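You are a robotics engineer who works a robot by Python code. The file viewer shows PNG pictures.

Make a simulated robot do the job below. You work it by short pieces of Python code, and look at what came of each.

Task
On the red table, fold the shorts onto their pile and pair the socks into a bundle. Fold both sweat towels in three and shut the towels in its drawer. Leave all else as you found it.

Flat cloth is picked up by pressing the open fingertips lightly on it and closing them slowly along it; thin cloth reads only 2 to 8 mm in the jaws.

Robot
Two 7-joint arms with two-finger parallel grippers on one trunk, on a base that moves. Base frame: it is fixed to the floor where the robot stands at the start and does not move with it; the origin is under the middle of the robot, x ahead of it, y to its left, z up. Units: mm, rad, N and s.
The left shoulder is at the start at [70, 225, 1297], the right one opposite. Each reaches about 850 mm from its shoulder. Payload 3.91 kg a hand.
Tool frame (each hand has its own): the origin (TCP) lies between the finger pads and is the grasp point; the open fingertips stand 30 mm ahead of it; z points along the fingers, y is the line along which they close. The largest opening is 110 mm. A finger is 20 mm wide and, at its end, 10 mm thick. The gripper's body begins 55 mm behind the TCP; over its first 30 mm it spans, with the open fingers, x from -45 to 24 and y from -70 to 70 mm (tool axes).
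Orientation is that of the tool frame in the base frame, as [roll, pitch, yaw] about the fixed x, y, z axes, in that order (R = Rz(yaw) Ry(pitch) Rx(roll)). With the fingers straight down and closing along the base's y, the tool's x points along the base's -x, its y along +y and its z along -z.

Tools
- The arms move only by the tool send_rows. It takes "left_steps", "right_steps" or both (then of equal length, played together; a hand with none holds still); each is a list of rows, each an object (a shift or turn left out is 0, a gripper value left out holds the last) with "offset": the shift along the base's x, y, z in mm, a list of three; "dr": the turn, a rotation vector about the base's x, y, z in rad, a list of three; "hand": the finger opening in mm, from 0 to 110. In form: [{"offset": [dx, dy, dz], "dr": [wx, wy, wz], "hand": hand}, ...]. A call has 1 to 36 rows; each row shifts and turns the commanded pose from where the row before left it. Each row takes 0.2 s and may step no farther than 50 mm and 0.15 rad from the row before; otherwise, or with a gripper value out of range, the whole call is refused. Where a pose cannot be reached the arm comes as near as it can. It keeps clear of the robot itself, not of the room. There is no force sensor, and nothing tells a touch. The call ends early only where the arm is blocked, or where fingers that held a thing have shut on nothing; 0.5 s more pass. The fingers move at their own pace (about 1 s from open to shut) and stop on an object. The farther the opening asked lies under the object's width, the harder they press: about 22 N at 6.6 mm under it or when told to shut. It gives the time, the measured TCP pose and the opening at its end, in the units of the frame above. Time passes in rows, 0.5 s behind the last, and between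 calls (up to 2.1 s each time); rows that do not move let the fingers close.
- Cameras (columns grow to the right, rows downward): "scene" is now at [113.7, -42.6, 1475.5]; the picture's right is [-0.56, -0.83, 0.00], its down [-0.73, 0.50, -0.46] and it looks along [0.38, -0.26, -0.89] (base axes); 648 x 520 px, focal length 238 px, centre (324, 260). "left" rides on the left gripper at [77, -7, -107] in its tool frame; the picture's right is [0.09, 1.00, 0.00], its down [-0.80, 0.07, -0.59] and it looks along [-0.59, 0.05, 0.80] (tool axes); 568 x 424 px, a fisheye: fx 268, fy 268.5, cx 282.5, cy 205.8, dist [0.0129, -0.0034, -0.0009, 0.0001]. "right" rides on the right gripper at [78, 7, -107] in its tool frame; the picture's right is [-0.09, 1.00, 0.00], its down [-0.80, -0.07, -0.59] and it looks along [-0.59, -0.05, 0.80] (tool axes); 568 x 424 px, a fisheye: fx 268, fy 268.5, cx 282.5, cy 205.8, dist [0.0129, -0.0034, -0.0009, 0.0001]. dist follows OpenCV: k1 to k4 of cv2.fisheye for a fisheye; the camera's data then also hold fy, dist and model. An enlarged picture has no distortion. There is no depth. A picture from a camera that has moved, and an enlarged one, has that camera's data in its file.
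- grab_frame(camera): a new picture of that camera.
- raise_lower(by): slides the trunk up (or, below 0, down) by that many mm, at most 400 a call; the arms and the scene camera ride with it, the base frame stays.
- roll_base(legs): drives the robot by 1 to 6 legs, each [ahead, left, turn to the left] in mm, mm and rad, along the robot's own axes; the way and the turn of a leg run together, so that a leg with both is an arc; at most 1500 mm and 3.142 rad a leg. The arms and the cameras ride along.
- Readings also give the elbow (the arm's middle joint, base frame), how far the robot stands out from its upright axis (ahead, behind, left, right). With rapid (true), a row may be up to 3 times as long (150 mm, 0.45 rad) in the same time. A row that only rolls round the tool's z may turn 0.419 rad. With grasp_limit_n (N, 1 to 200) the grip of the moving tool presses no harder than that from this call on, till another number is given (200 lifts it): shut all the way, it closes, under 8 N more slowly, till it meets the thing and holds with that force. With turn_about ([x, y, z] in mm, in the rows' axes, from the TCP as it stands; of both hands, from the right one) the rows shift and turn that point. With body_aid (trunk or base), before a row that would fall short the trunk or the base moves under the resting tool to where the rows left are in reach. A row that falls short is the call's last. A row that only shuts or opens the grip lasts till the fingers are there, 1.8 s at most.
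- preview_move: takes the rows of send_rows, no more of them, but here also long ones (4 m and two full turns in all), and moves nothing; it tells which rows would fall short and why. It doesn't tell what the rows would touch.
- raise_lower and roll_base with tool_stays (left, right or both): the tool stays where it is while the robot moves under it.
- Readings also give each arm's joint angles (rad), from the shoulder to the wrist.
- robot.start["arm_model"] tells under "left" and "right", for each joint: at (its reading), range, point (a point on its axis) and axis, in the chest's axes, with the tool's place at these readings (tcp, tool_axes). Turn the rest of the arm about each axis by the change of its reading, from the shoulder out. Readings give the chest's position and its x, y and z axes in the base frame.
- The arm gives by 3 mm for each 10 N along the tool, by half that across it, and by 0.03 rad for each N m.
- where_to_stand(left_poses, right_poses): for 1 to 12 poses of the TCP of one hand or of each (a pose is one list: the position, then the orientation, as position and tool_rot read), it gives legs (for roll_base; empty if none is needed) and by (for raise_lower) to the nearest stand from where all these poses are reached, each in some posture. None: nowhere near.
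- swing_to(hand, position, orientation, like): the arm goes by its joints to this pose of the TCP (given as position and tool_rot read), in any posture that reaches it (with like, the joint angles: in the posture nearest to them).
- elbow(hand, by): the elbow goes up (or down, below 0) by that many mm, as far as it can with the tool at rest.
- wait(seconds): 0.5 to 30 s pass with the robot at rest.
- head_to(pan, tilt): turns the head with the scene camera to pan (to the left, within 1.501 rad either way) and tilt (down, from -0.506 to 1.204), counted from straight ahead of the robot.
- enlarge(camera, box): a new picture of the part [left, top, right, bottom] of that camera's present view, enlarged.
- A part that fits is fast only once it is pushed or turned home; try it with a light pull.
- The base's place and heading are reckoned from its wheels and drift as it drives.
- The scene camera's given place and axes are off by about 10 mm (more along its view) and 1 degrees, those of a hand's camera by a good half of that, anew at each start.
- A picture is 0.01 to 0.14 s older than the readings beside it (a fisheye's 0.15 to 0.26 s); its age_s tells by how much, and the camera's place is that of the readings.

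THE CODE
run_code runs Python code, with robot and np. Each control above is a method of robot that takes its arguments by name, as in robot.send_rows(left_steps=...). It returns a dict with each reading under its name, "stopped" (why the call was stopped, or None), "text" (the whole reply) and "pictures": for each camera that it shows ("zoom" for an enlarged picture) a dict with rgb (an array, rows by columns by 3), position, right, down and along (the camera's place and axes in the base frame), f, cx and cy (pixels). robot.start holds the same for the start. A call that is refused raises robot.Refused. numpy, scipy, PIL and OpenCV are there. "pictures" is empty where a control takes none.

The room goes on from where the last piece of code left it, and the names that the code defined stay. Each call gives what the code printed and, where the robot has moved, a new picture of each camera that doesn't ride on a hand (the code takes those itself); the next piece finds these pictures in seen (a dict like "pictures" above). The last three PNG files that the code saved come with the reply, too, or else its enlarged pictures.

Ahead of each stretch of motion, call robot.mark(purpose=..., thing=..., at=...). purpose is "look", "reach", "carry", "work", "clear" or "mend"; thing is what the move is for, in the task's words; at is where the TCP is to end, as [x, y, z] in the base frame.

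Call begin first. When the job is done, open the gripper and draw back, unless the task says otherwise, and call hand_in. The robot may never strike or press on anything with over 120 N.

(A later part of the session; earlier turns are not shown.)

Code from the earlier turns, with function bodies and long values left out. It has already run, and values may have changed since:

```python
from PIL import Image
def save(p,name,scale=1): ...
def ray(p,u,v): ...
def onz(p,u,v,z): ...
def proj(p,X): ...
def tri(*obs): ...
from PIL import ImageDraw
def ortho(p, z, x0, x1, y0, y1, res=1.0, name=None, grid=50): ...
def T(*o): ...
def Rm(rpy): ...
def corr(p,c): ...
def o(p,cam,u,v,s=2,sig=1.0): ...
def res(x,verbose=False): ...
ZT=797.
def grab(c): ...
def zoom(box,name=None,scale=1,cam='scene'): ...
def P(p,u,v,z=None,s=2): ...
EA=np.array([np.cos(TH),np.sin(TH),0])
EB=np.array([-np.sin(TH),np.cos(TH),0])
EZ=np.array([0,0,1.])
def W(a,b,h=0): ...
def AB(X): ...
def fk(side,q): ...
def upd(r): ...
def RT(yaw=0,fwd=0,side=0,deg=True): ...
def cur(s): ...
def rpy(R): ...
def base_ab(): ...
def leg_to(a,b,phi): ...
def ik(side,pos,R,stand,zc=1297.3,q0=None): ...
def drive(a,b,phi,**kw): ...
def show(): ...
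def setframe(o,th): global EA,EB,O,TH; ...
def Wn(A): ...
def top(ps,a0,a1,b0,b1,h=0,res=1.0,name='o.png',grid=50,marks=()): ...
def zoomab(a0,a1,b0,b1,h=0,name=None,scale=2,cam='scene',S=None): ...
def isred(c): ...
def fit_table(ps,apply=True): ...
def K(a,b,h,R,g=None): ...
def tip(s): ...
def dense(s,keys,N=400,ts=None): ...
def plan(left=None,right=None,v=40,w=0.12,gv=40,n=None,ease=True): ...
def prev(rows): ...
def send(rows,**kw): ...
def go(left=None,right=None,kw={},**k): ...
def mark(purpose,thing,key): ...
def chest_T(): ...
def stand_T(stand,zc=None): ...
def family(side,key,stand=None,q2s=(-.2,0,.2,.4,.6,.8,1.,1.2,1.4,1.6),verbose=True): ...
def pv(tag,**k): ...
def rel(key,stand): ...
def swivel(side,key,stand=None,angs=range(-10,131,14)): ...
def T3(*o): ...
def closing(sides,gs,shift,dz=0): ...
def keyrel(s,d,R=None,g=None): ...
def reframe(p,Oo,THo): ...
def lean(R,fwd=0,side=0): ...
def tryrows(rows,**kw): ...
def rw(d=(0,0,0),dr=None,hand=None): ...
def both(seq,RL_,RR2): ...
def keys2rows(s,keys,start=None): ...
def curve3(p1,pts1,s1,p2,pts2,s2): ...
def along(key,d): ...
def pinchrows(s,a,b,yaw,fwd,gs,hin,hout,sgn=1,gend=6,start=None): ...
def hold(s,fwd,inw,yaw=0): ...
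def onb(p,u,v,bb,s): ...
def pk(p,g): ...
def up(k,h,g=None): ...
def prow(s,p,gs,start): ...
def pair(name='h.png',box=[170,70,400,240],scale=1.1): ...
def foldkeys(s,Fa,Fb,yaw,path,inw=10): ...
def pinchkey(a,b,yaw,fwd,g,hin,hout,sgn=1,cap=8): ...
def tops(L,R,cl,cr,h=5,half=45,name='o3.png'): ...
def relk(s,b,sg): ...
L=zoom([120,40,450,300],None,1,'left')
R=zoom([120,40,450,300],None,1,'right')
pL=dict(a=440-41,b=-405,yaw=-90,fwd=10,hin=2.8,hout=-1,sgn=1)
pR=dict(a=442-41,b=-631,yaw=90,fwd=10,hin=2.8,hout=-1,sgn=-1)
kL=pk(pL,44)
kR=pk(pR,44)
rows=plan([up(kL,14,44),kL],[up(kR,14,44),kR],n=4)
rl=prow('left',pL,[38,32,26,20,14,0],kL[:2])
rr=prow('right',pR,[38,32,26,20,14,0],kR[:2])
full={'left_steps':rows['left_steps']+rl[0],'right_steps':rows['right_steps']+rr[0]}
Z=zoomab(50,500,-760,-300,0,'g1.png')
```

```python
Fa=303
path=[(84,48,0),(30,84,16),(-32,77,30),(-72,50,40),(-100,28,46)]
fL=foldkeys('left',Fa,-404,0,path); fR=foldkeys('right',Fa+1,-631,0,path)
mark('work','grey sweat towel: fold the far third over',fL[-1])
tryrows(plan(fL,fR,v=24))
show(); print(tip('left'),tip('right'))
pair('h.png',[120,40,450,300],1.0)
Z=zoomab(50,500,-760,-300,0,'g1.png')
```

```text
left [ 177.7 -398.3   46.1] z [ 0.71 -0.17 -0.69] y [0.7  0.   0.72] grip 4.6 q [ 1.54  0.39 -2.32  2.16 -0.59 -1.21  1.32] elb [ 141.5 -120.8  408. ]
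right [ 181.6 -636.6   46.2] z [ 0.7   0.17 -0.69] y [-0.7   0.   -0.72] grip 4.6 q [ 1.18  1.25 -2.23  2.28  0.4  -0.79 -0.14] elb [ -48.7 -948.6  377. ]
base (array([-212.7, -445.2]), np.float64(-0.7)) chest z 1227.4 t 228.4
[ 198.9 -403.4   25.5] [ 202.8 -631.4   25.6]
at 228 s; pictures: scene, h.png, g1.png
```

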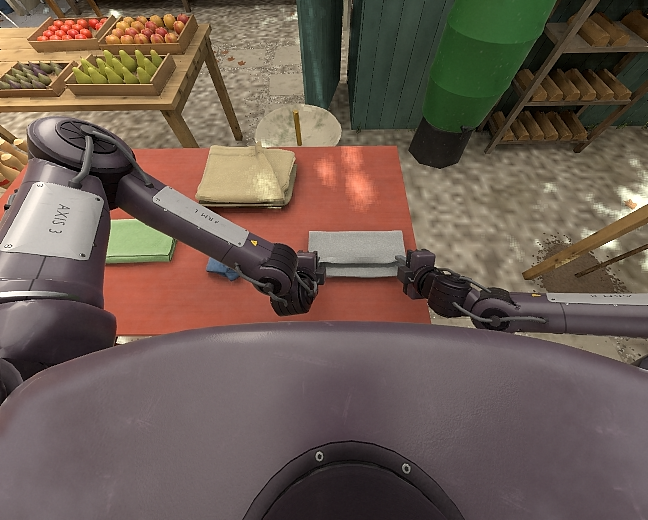

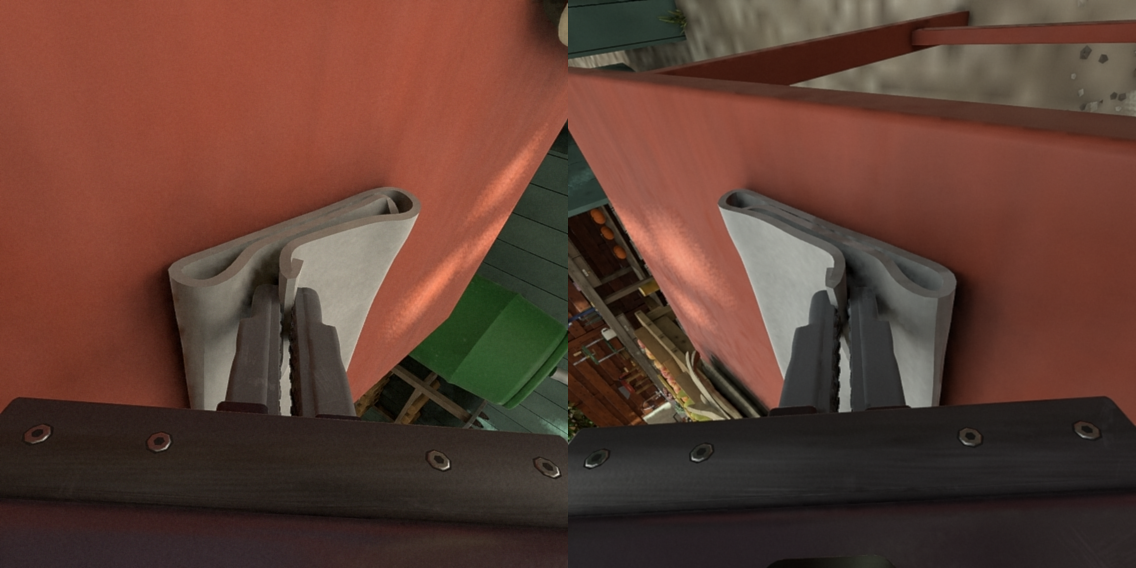

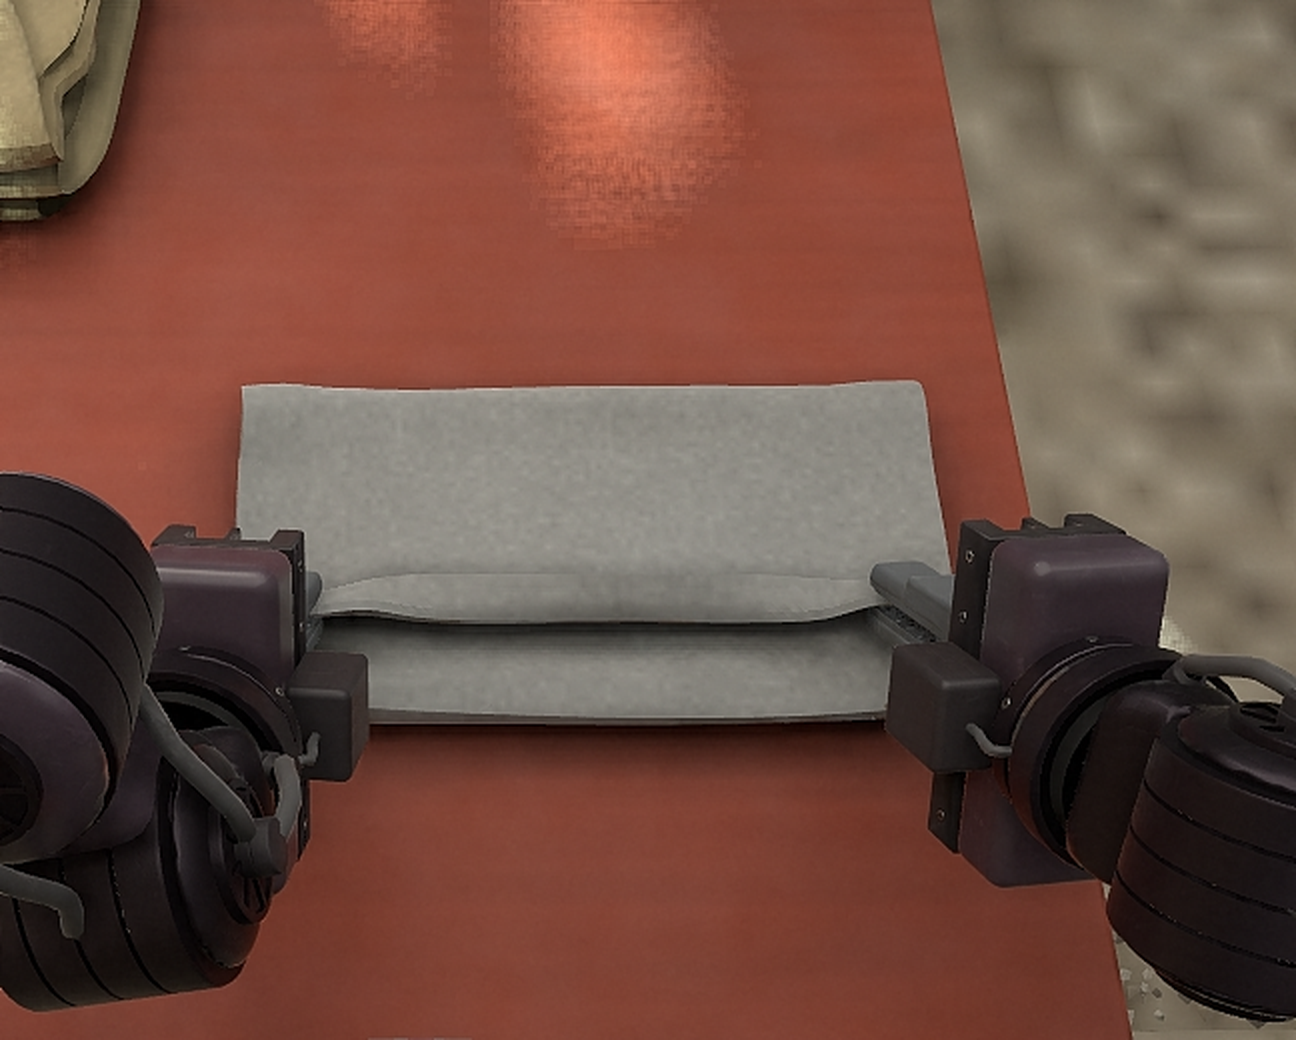

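```python
r0=[rw((2,0,9),hand=22),rw(),rw()]
LK=[K(181,-402,53,hold('left',45,10),28),K(160,-404,85,hold('left',45,10),34)]
RK=[K(185,-633,53,hold('right',42,10),28),K(180,-630,90,hold('right',32,10),34)]
mark('clear','grey sweat towel: let go',LK[-1])
send({'left_steps':r0,'right_steps':r0})
tryrows(plan(LK,RK,v=22))
show(); print(tip('left'),tip('right'))
pair('h.png',[120,40,450,300],1.0)
Z=zoomab(50,500,-760,-300,0,'g1.png')
```

```text
left [ 139.4 -398.5  105.4] z [ 0.69 -0.18 -0.7 ] y [ 0.71 -0.    0.7 ] grip 33.4 q [ 0.95  0.69 -1.58  2.36 -1.1  -1.4   1.14] elb [ 58.8 -44.3 289. ]
right [ 163.9 -635.6  114.9] z [ 0.53  0.17 -0.83] y [-0.85 -0.   -0.53] grip 34.6 q [ 1.47  1.35 -1.93  2.47 -0.72 -0.71  0.71] elb [ -62.8 -958.1  415. ]
base (array([-212.6, -445.3]), np.float64(-0.7)) chest z 1227.3 t 231.4
[ 160.1 -403.9   84.4] [ 179.7 -630.5   89.9]
at 231 s; pictures: scene, h.png, g1.png
```

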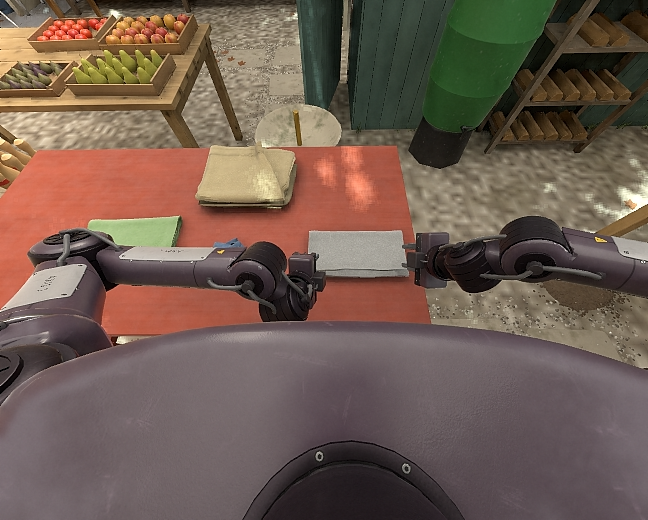

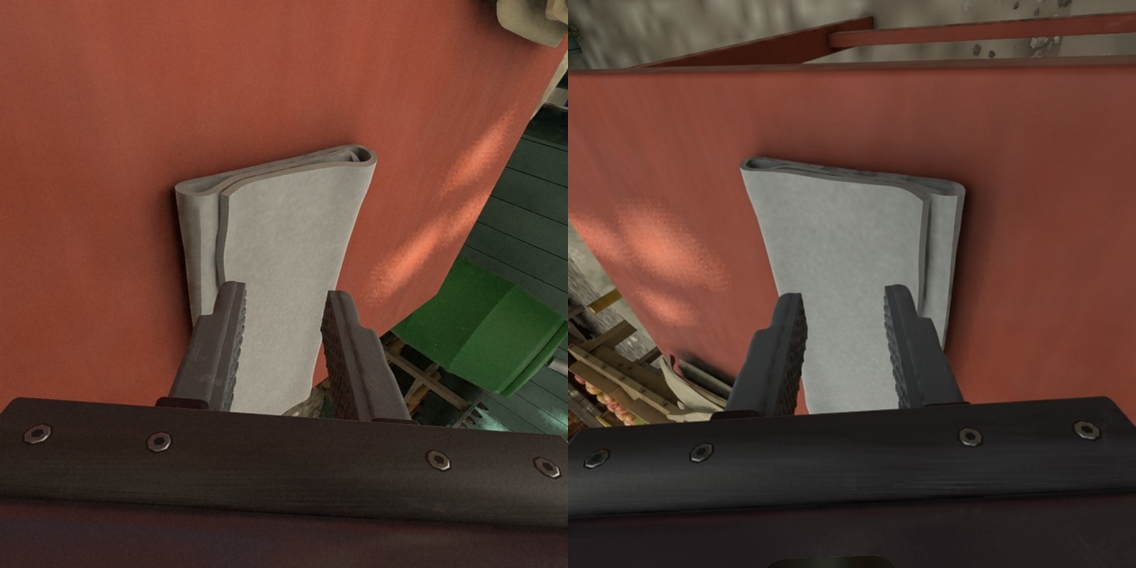

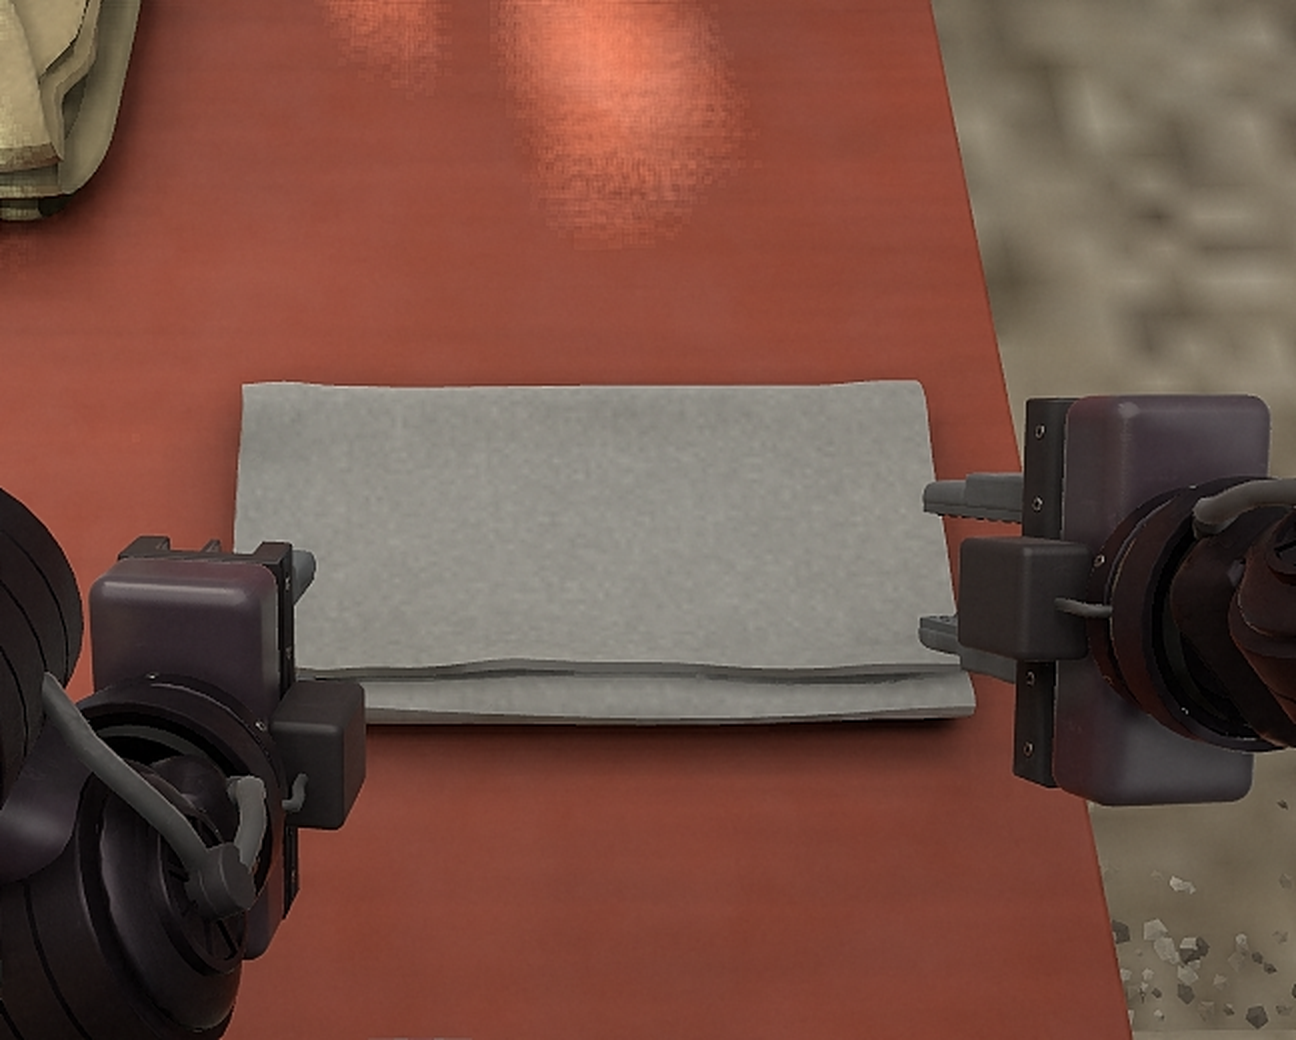

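```python
top([Z],100,360,-720,-330,h=14,res=0.5,name='o.png')
def sh(keys,da,db=0,dz=0):
    # keys as they would be for the present stand if the base stood (da,db) elsewhere / trunk dz elsewhere
    return [(k[0]-EA*da-EB*db-EZ*dz,)+tuple(k[1:]) for k in keys]
b0=base_ab()[0]
for A in (-440,-480,-520):
  for pitch,inw in ((45,10),(45,30),(35,10),(60,30)):
    ks=[K(-70,-414,-30,hold('left',pitch,inw),34),K(-20,-414,-90,hold('left',pitch,inw),34),K(-290,-414,-90,hold('left',pitch,inw),34)]
    pv(f'{A} {pitch} {inw}',left=sh(ks,A-b0[0]),v=45)
```

```text
-440 45 10 12 | left hand would fall short: row 11, 12 (row 11: the arm would meet the robot's body; short by 33.0 mm and 0.0 rad; another posture of the arm reaches the last pose; with body_aid the robot looks for a place from which the rows are in reach)
-440 45 30 12 | every row is in reach
-440 35 10 12 | every row is in reach
-440 60 30 13 | every row is in reach
-480 45 10 12 | left hand would fall short: row 12 (row 12: the arm would meet the robot's body; short by 12.0 mm and 0.0 rad; another posture of the arm reaches the last pose; with body_aid the robot looks for a place from which the rows are in reach)
-480 45 30 12 | every row is in reach
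-480 35 10 12 | every row is in reach
-480 60 30 13 | every row is in reach
-520 45 10 12 | every row is in reach
-520 45 30 12 | every row is in reach
-520 35 10 12 | every row is in reach
-520 60 30 13 | every row is in reach
at 231 s; pictures: scene, o.png
```

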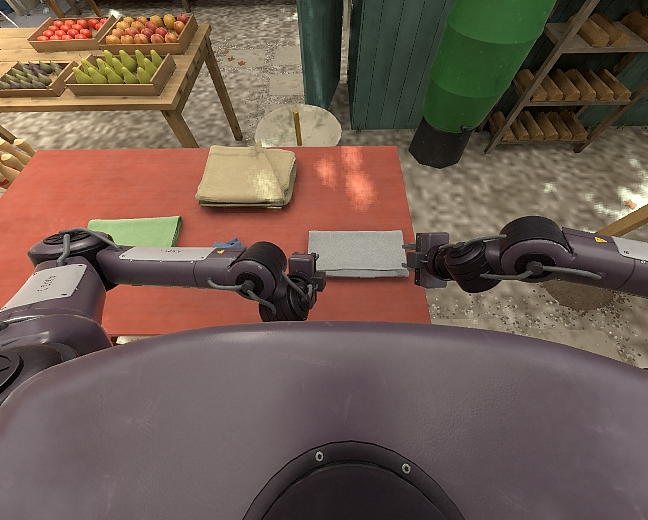

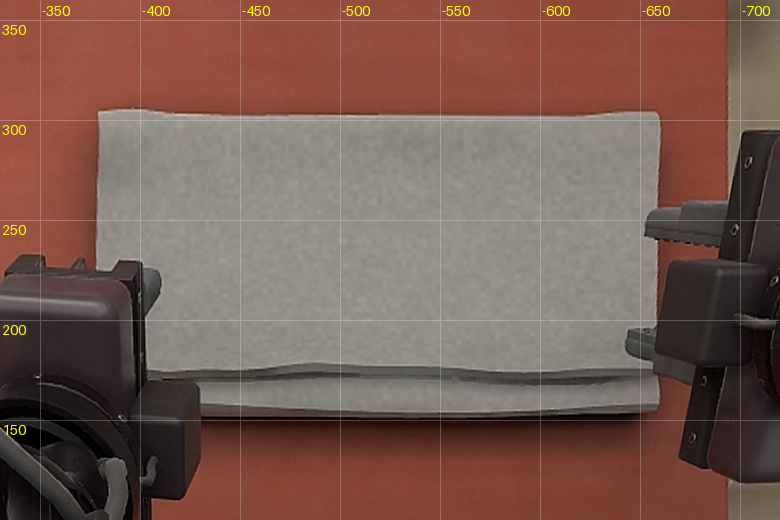

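```python
mark('reach','drawer handle (step back to make room for the drawer)',W(-67,-424,85))
drive(-440,-465,0)
S=grab('scene');Za=zoomab(0,740,-150,500);Zb=zoomab(0,740,-740,-300)
print(fit_table([S,Za,Zb]))
show(); print(tip('left'),tip('right'))
Lp=grab('left'); Rp=grab('right')
save({'rgb':np.hstack([Lp['rgb'],Rp['rgb']])},'h.png',1.2) if False else Image.fromarray(np.hstack([Lp['rgb'],Rp['rgb']])).save('h.png')
Z=zoomab(-150,350,-760,-150,0,'g1.png')
```

```text
drive None (array([-445.7, -466. ]), np.float64(0.3))
table shift [-5.0764e+00 -1.2819e+00  2.7000e-03] [(65, 17, -23.1), (106, 105, 0.0), (48, 47, -0.0), (87, 83, 0.0)]
[-5.07637061e+00 -1.28192791e+00  2.74886891e-03]
left [ -88.4 -413.5  105.5] z [ 0.69 -0.17 -0.7 ] y [0.71 0.01 0.7 ] grip 33.4 q [ 0.96  0.69 -1.59  2.36 -1.1  -1.4   1.14] elb [-173.3  -60.9  289. ]
right [ -60.6 -649.8  115.2] z [ 0.53  0.18 -0.83] y [-0.84 -0.01 -0.54] grip 34.6 q [ 1.47  1.34 -1.93  2.47 -0.72 -0.72  0.71] elb [-282.3 -975.3  415. ]
base (array([-441.9, -463.5]), np.float64(0.2)) chest z 1227.4 t 233.7
[ -67.6 -418.6   84.5] [ -44.8 -644.4   90.2]
at 234 s; pictures: scene, h.png, g1.png
```

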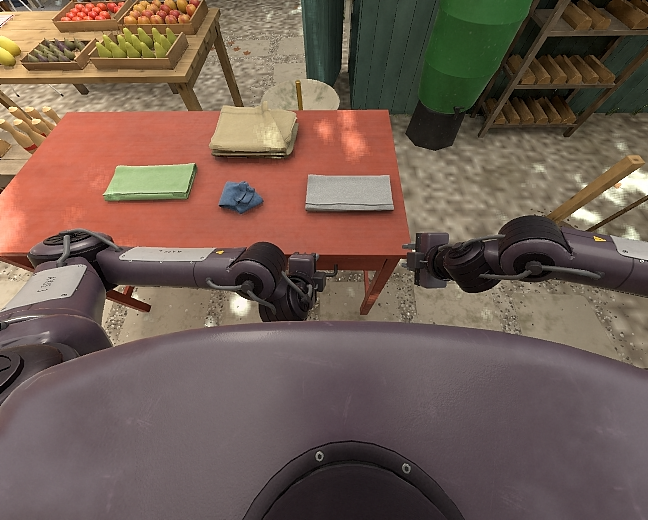

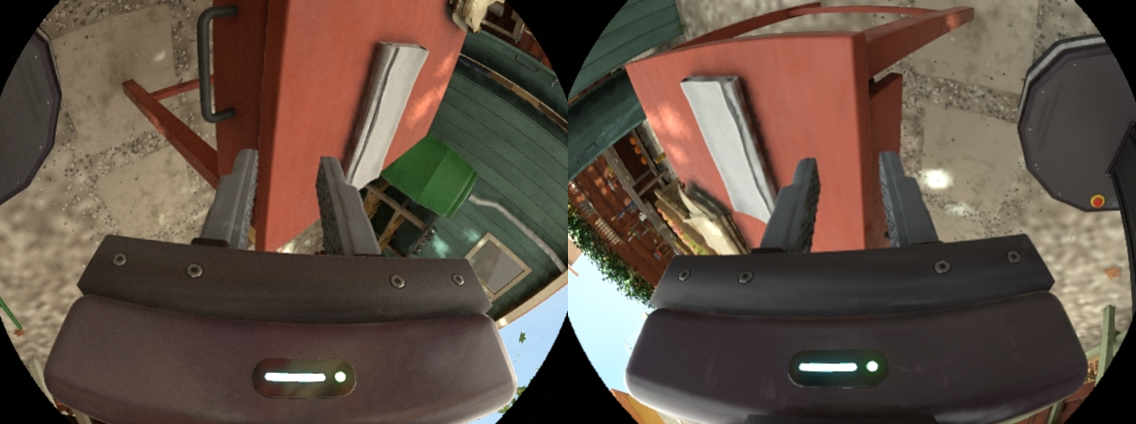

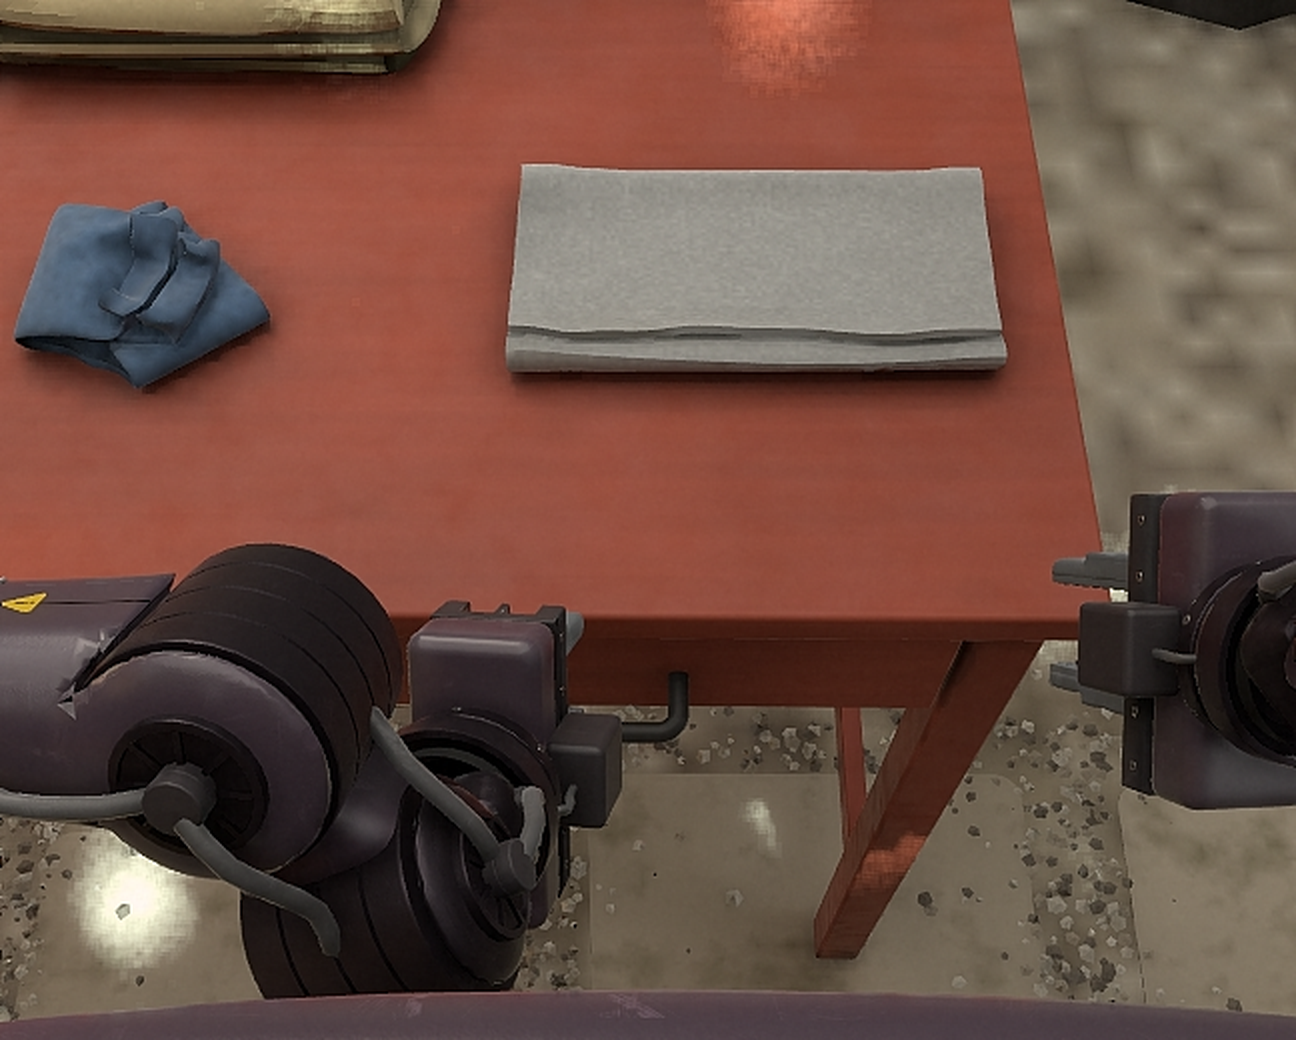

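```python
Lh=zoom([150,0,330,140],'l.png',2,'left')
Sh=zoom([300,245,400,290],'s.png',2,'scene')
Rh=zoom([260,20,400,160],'r.png',1.5,'right')
print(Lh['rgb'].shape,Sh['rgb'].shape)
```

```text
(568, 568, 3) (520, 648, 3)
at 234 s; pictures: l.png, s.png, r.png
```

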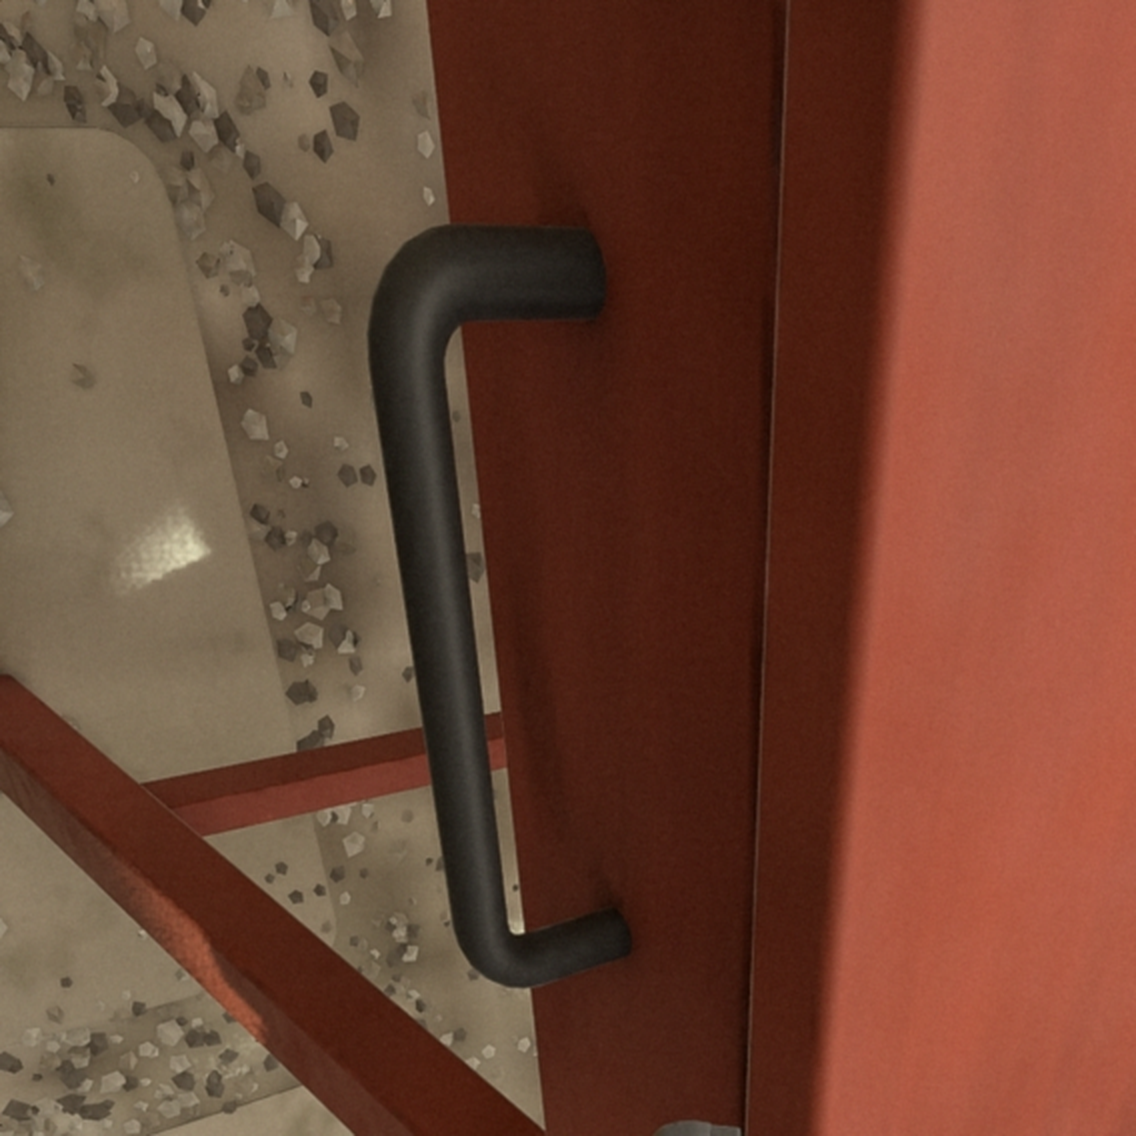

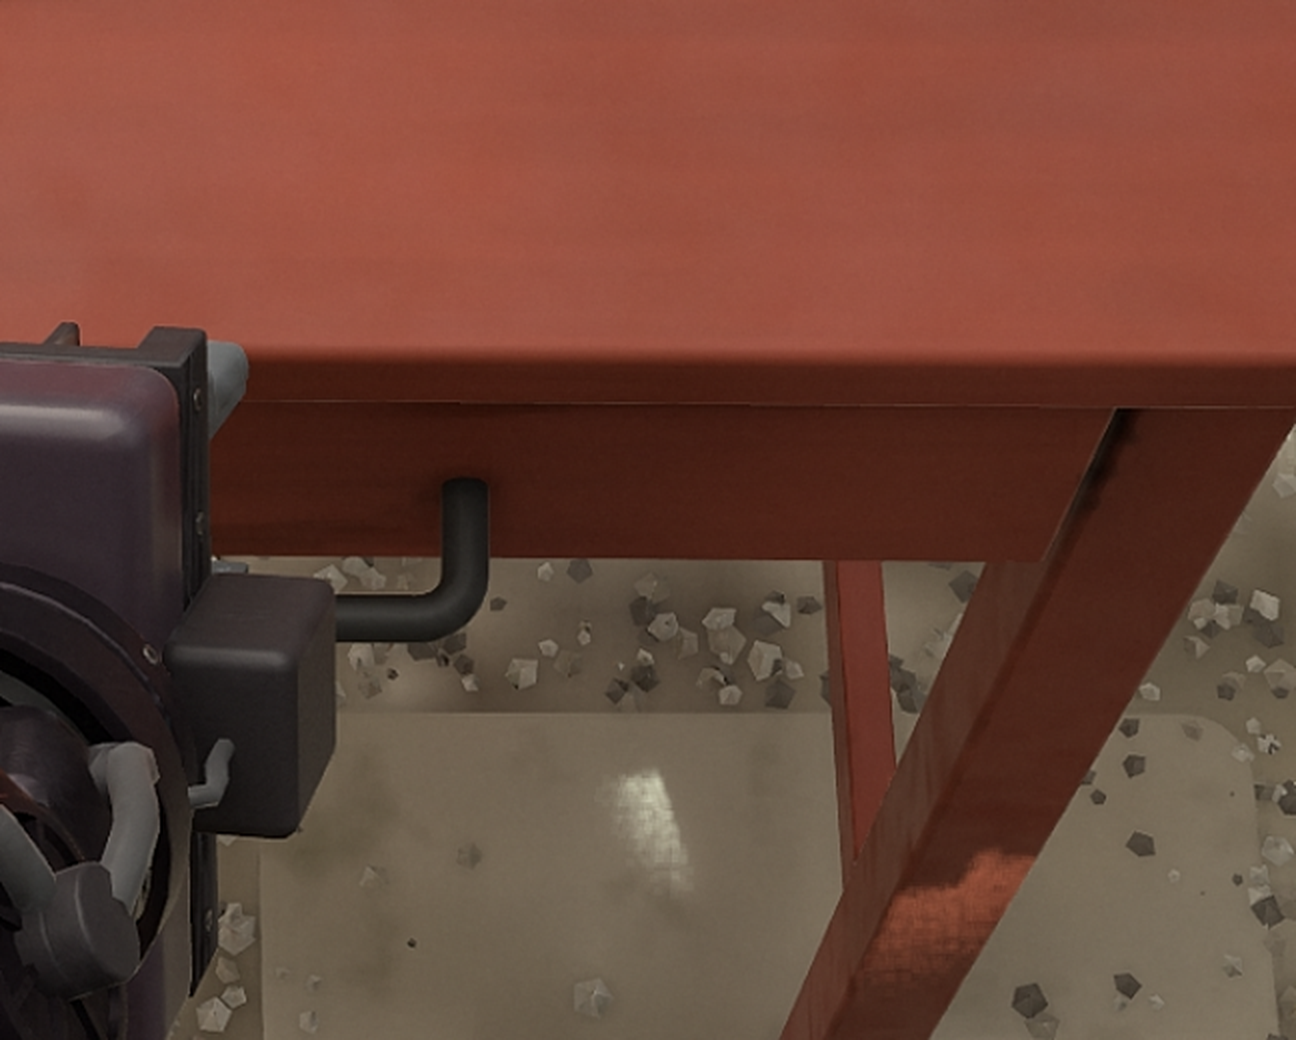

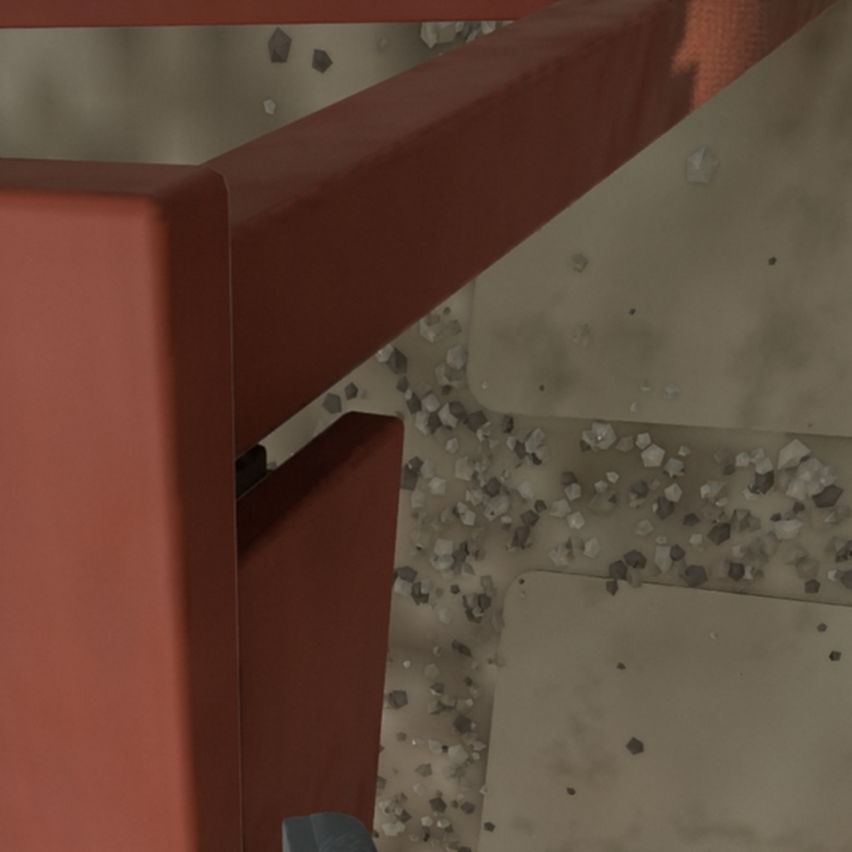

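```python
print('base R',T3((Lh,618,932,2),(Sh,465,488,2)))
print('corner R',T3((Lh,487,972,2),(Sh,466,617,2)))
print('front low corner',T3((Rh,401,421,1.5),(Sh,1042,561,2)))
# table edge in left cam
for uv in [(905,200),(865,700),(835,1050)]:
    print('edge',AB(P(Lh,uv[0],uv[1],ZT-1,2)))
print('edge S',AB(P(Sh,600,355,ZT-1,2)))
for h in (-70,-75,-80):
    print(h,[AB(P(Lh,u,v,ZT+h,2)) for u,v in [(410,400),(442,650),(476,900),(590,273),(618,932)]])
```

```text
base R (array([   7. , -474.7,  -77.3]), [1.2, 1.2])
corner R (array([ -27.8, -475. ,  -78.8]), [0.9, 0.9])
front low corner (array([   8.3, -627.5, -121.3]), [1.4, 1.4])
edge [   7.3 -337.6   -1. ]
edge [   8.5 -399.7   -1. ]
edge [   9.1 -467.9   -1. ]
edge S [   3.4 -503.8   -1. ]
-70 [array([ -31.7, -369.7,  -70. ]), array([ -32. , -405.9,  -70. ]), array([ -31.8, -453.1,  -70. ]), array([   4.1, -354. ,  -70. ]), array([   3.4, -470.1,  -70. ])]
-75 [array([ -29. , -370.6,  -75. ]), array([ -29.3, -407.6,  -75. ]), array([ -29.1, -455.9,  -75. ]), array([   7.6, -354.6,  -75. ]), array([   6.9, -473.2,  -75. ])]
-80 [array([ -26.4, -371.6,  -80. ]), array([ -26.6, -409.4,  -80. ]), array([ -26.4, -458.7,  -80. ]), array([  11. , -355.3,  -80. ]), array([  10.3, -476.3,  -80. ])]
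at 234 s; pictures: none, as the robot has not moved
```

```python
RH=hold('left',45,22)
bar=np.array([-28,-414,-77.5])
zh=np.array([RH[:,2]@EA,RH[:,2]@EB,RH[2,2]]); print(zh)
def hk(d,g,da=0):
    p=bar+zh*d
    return K(p[0]+da,p[1],p[2],RH,g)
pv('all',left=[K(-72,-410,0,hold('left',45,17),30),hk(-22,28),hk(16,28),hk(16,0,-280)],v=45)
mark('reach','drawer handle',hk(16,28))
tryrows(plan([K(-70,-411,0,hold('left',45,17),30),hk(-22,28)],None,v=34))
show(); print(tip('left'))
Lh=zoom([150,40,420,260],'l.png',2,'left')
```

```text
[ 0.65561799 -0.37460659 -0.65561799]
all 12 | every row is in reach
left [ -62.2 -394.4  -43.6] z [ 0.65 -0.38 -0.66] y [0.71 0.   0.71] grip 28.9 q [ 0.7   0.85 -1.92  1.95  0.53 -0.67 -0.26] elb [-240.4  -24.   263. ]
right [ -60.6 -649.5  115.5] z [ 0.53  0.18 -0.83] y [-0.84 -0.01 -0.54] grip 34.6 q [ 1.44  1.35 -1.9   2.47 -0.73 -0.72  0.71] elb [-283.3 -975.1  413. ]
base (array([-441.9, -463.5]), np.float64(0.2)) chest z 1226.7 t 238.3
[ -42.5 -405.7  -63.3]
at 238 s; pictures: scene, l.png
```

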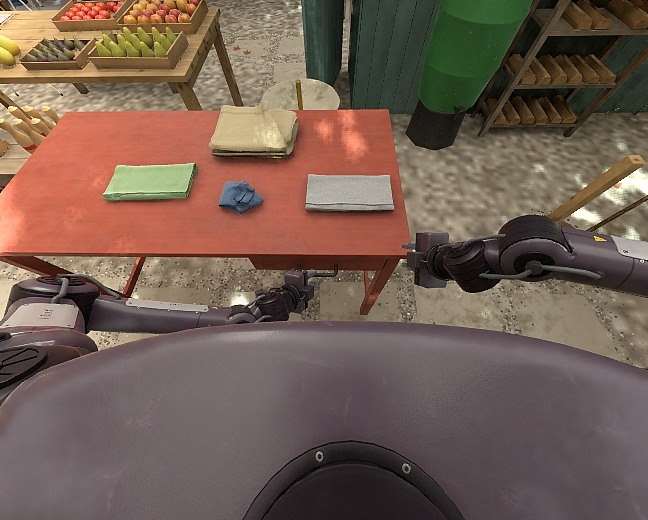

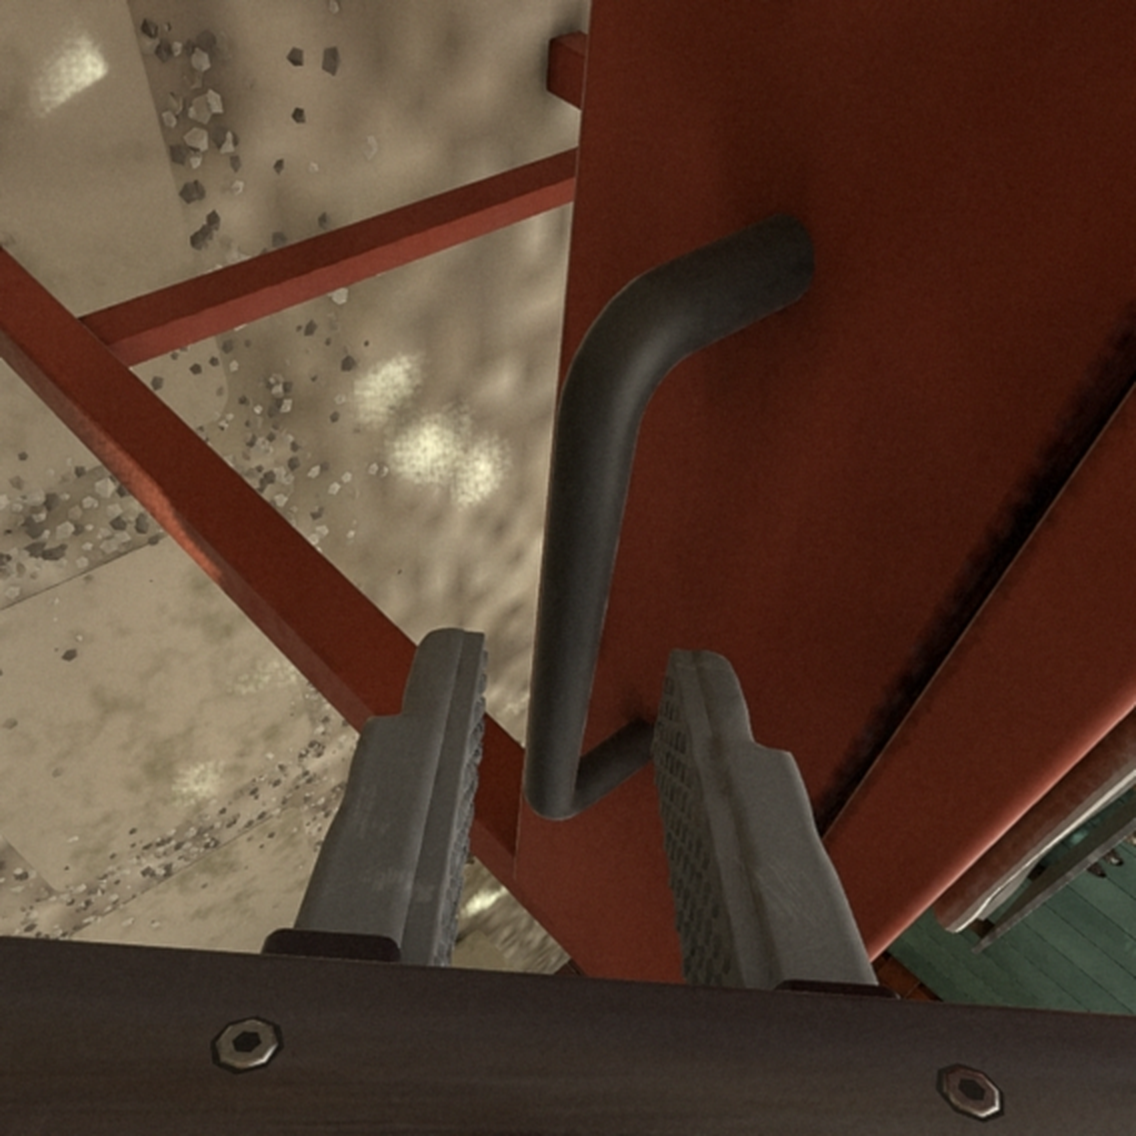

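```python
im=Image.open('l.png').convert('RGB'); d=ImageDraw.Draw(im)
for p in [(-28,b,-77.5) for b in (-354,-375,-414,-450,-475)]+[(7,-354,-77.5),(7,-475,-77.5)]:
    uv=np.array(proj(Lh,W(*p))).ravel()[:2]*2
    d.ellipse([uv[0]-5,uv[1]-5,uv[0]+5,uv[1]+5],fill='yellow')
im.save('l2.png')
```

```text
at 238 s; pictures: l2.png
```

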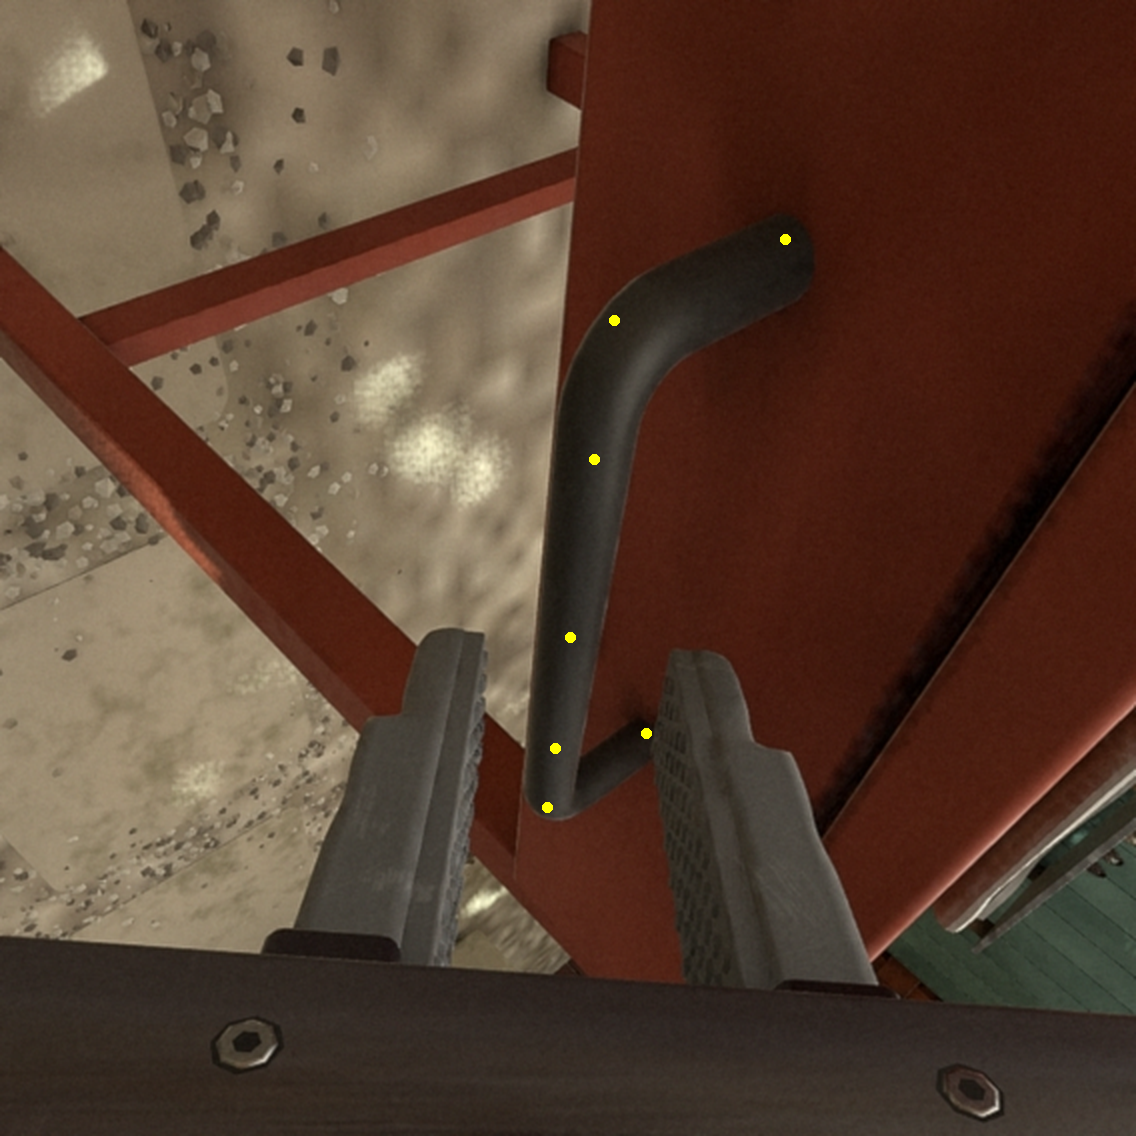

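```python
rows=plan([hk(17,25)],None,v=16)
rows['left_steps']+= [rw(hand=0)]
tryrows(rows)
show(); print(tip('left'))
Lh=zoom([150,40,420,260],'l.png',1.5,'left')
```

```text
left [ -36.9 -408.9  -68.5] z [ 0.66 -0.37 -0.65] y [0.7  0.01 0.71] grip 11.8 q [ 0.69  0.75 -1.88  1.8   0.47 -0.64 -0.19] elb [-228.6  -46.7  247. ]
right [ -60.7 -649.5  115.4] z [ 0.53  0.18 -0.83] y [-0.84 -0.01 -0.54] grip 34.6 q [ 1.44  1.35 -1.9   2.47 -0.73 -0.72  0.71] elb [-283.3 -975.1  413. ]
base (array([-441.9, -463.5]), np.float64(0.2)) chest z 1226.7 t 240.2
[ -17.1 -420.1  -88.1]
at 240 s; pictures: scene, l.png
```

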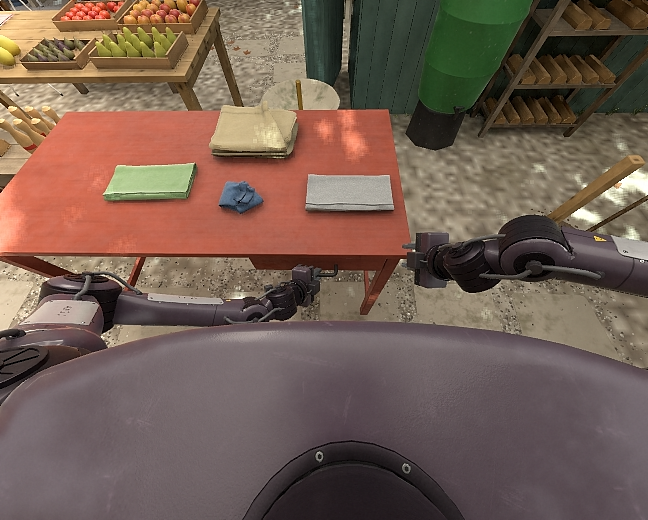

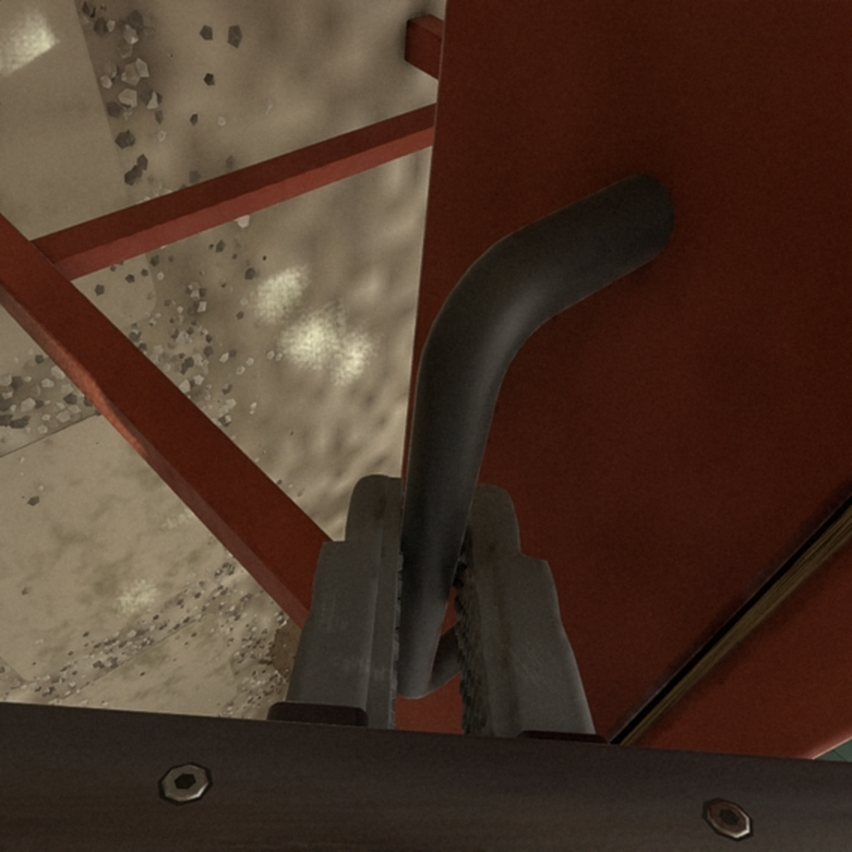

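```python
mark('work','drawer: pull open',hk(17,0,-200))
steps=[4,8,14,20,26,28,28,26,22,16,8]
print(sum(steps))
tryrows({'left_steps':[rw((-s,0,0)) for s in steps]})
show(); print(tip('left'))
Z=zoomab(-260,100,-720,-130,-60,'g1.png')
Lp=grab('left'); Rp=grab('right')
Image.fromarray(np.hstack([Lp['rgb'],Rp['rgb']])).save('h.png')
```

```text
200
left [-229.3 -409.3  -68.3] z [ 0.67 -0.37 -0.65] y [0.7  0.01 0.72] grip 11.8 q [ 0.31  0.7  -2.11  1.92  1.2  -0.55 -0.75] elb [-308.3  -57.2  199. ]
right [ -59.9 -649.6  114.9] z [ 0.52  0.18 -0.83] y [-0.85 -0.01 -0.53] grip 34.6 q [ 1.44  1.35 -1.91  2.47 -0.73 -0.72  0.71] elb [-283.3 -975.1  413. ]
base (array([-441.9, -463.4]), np.float64(0.2)) chest z 1227.4 t 242.9
[-209.2 -420.3  -87.7]
at 243 s; pictures: scene, g1.png, h.png
```

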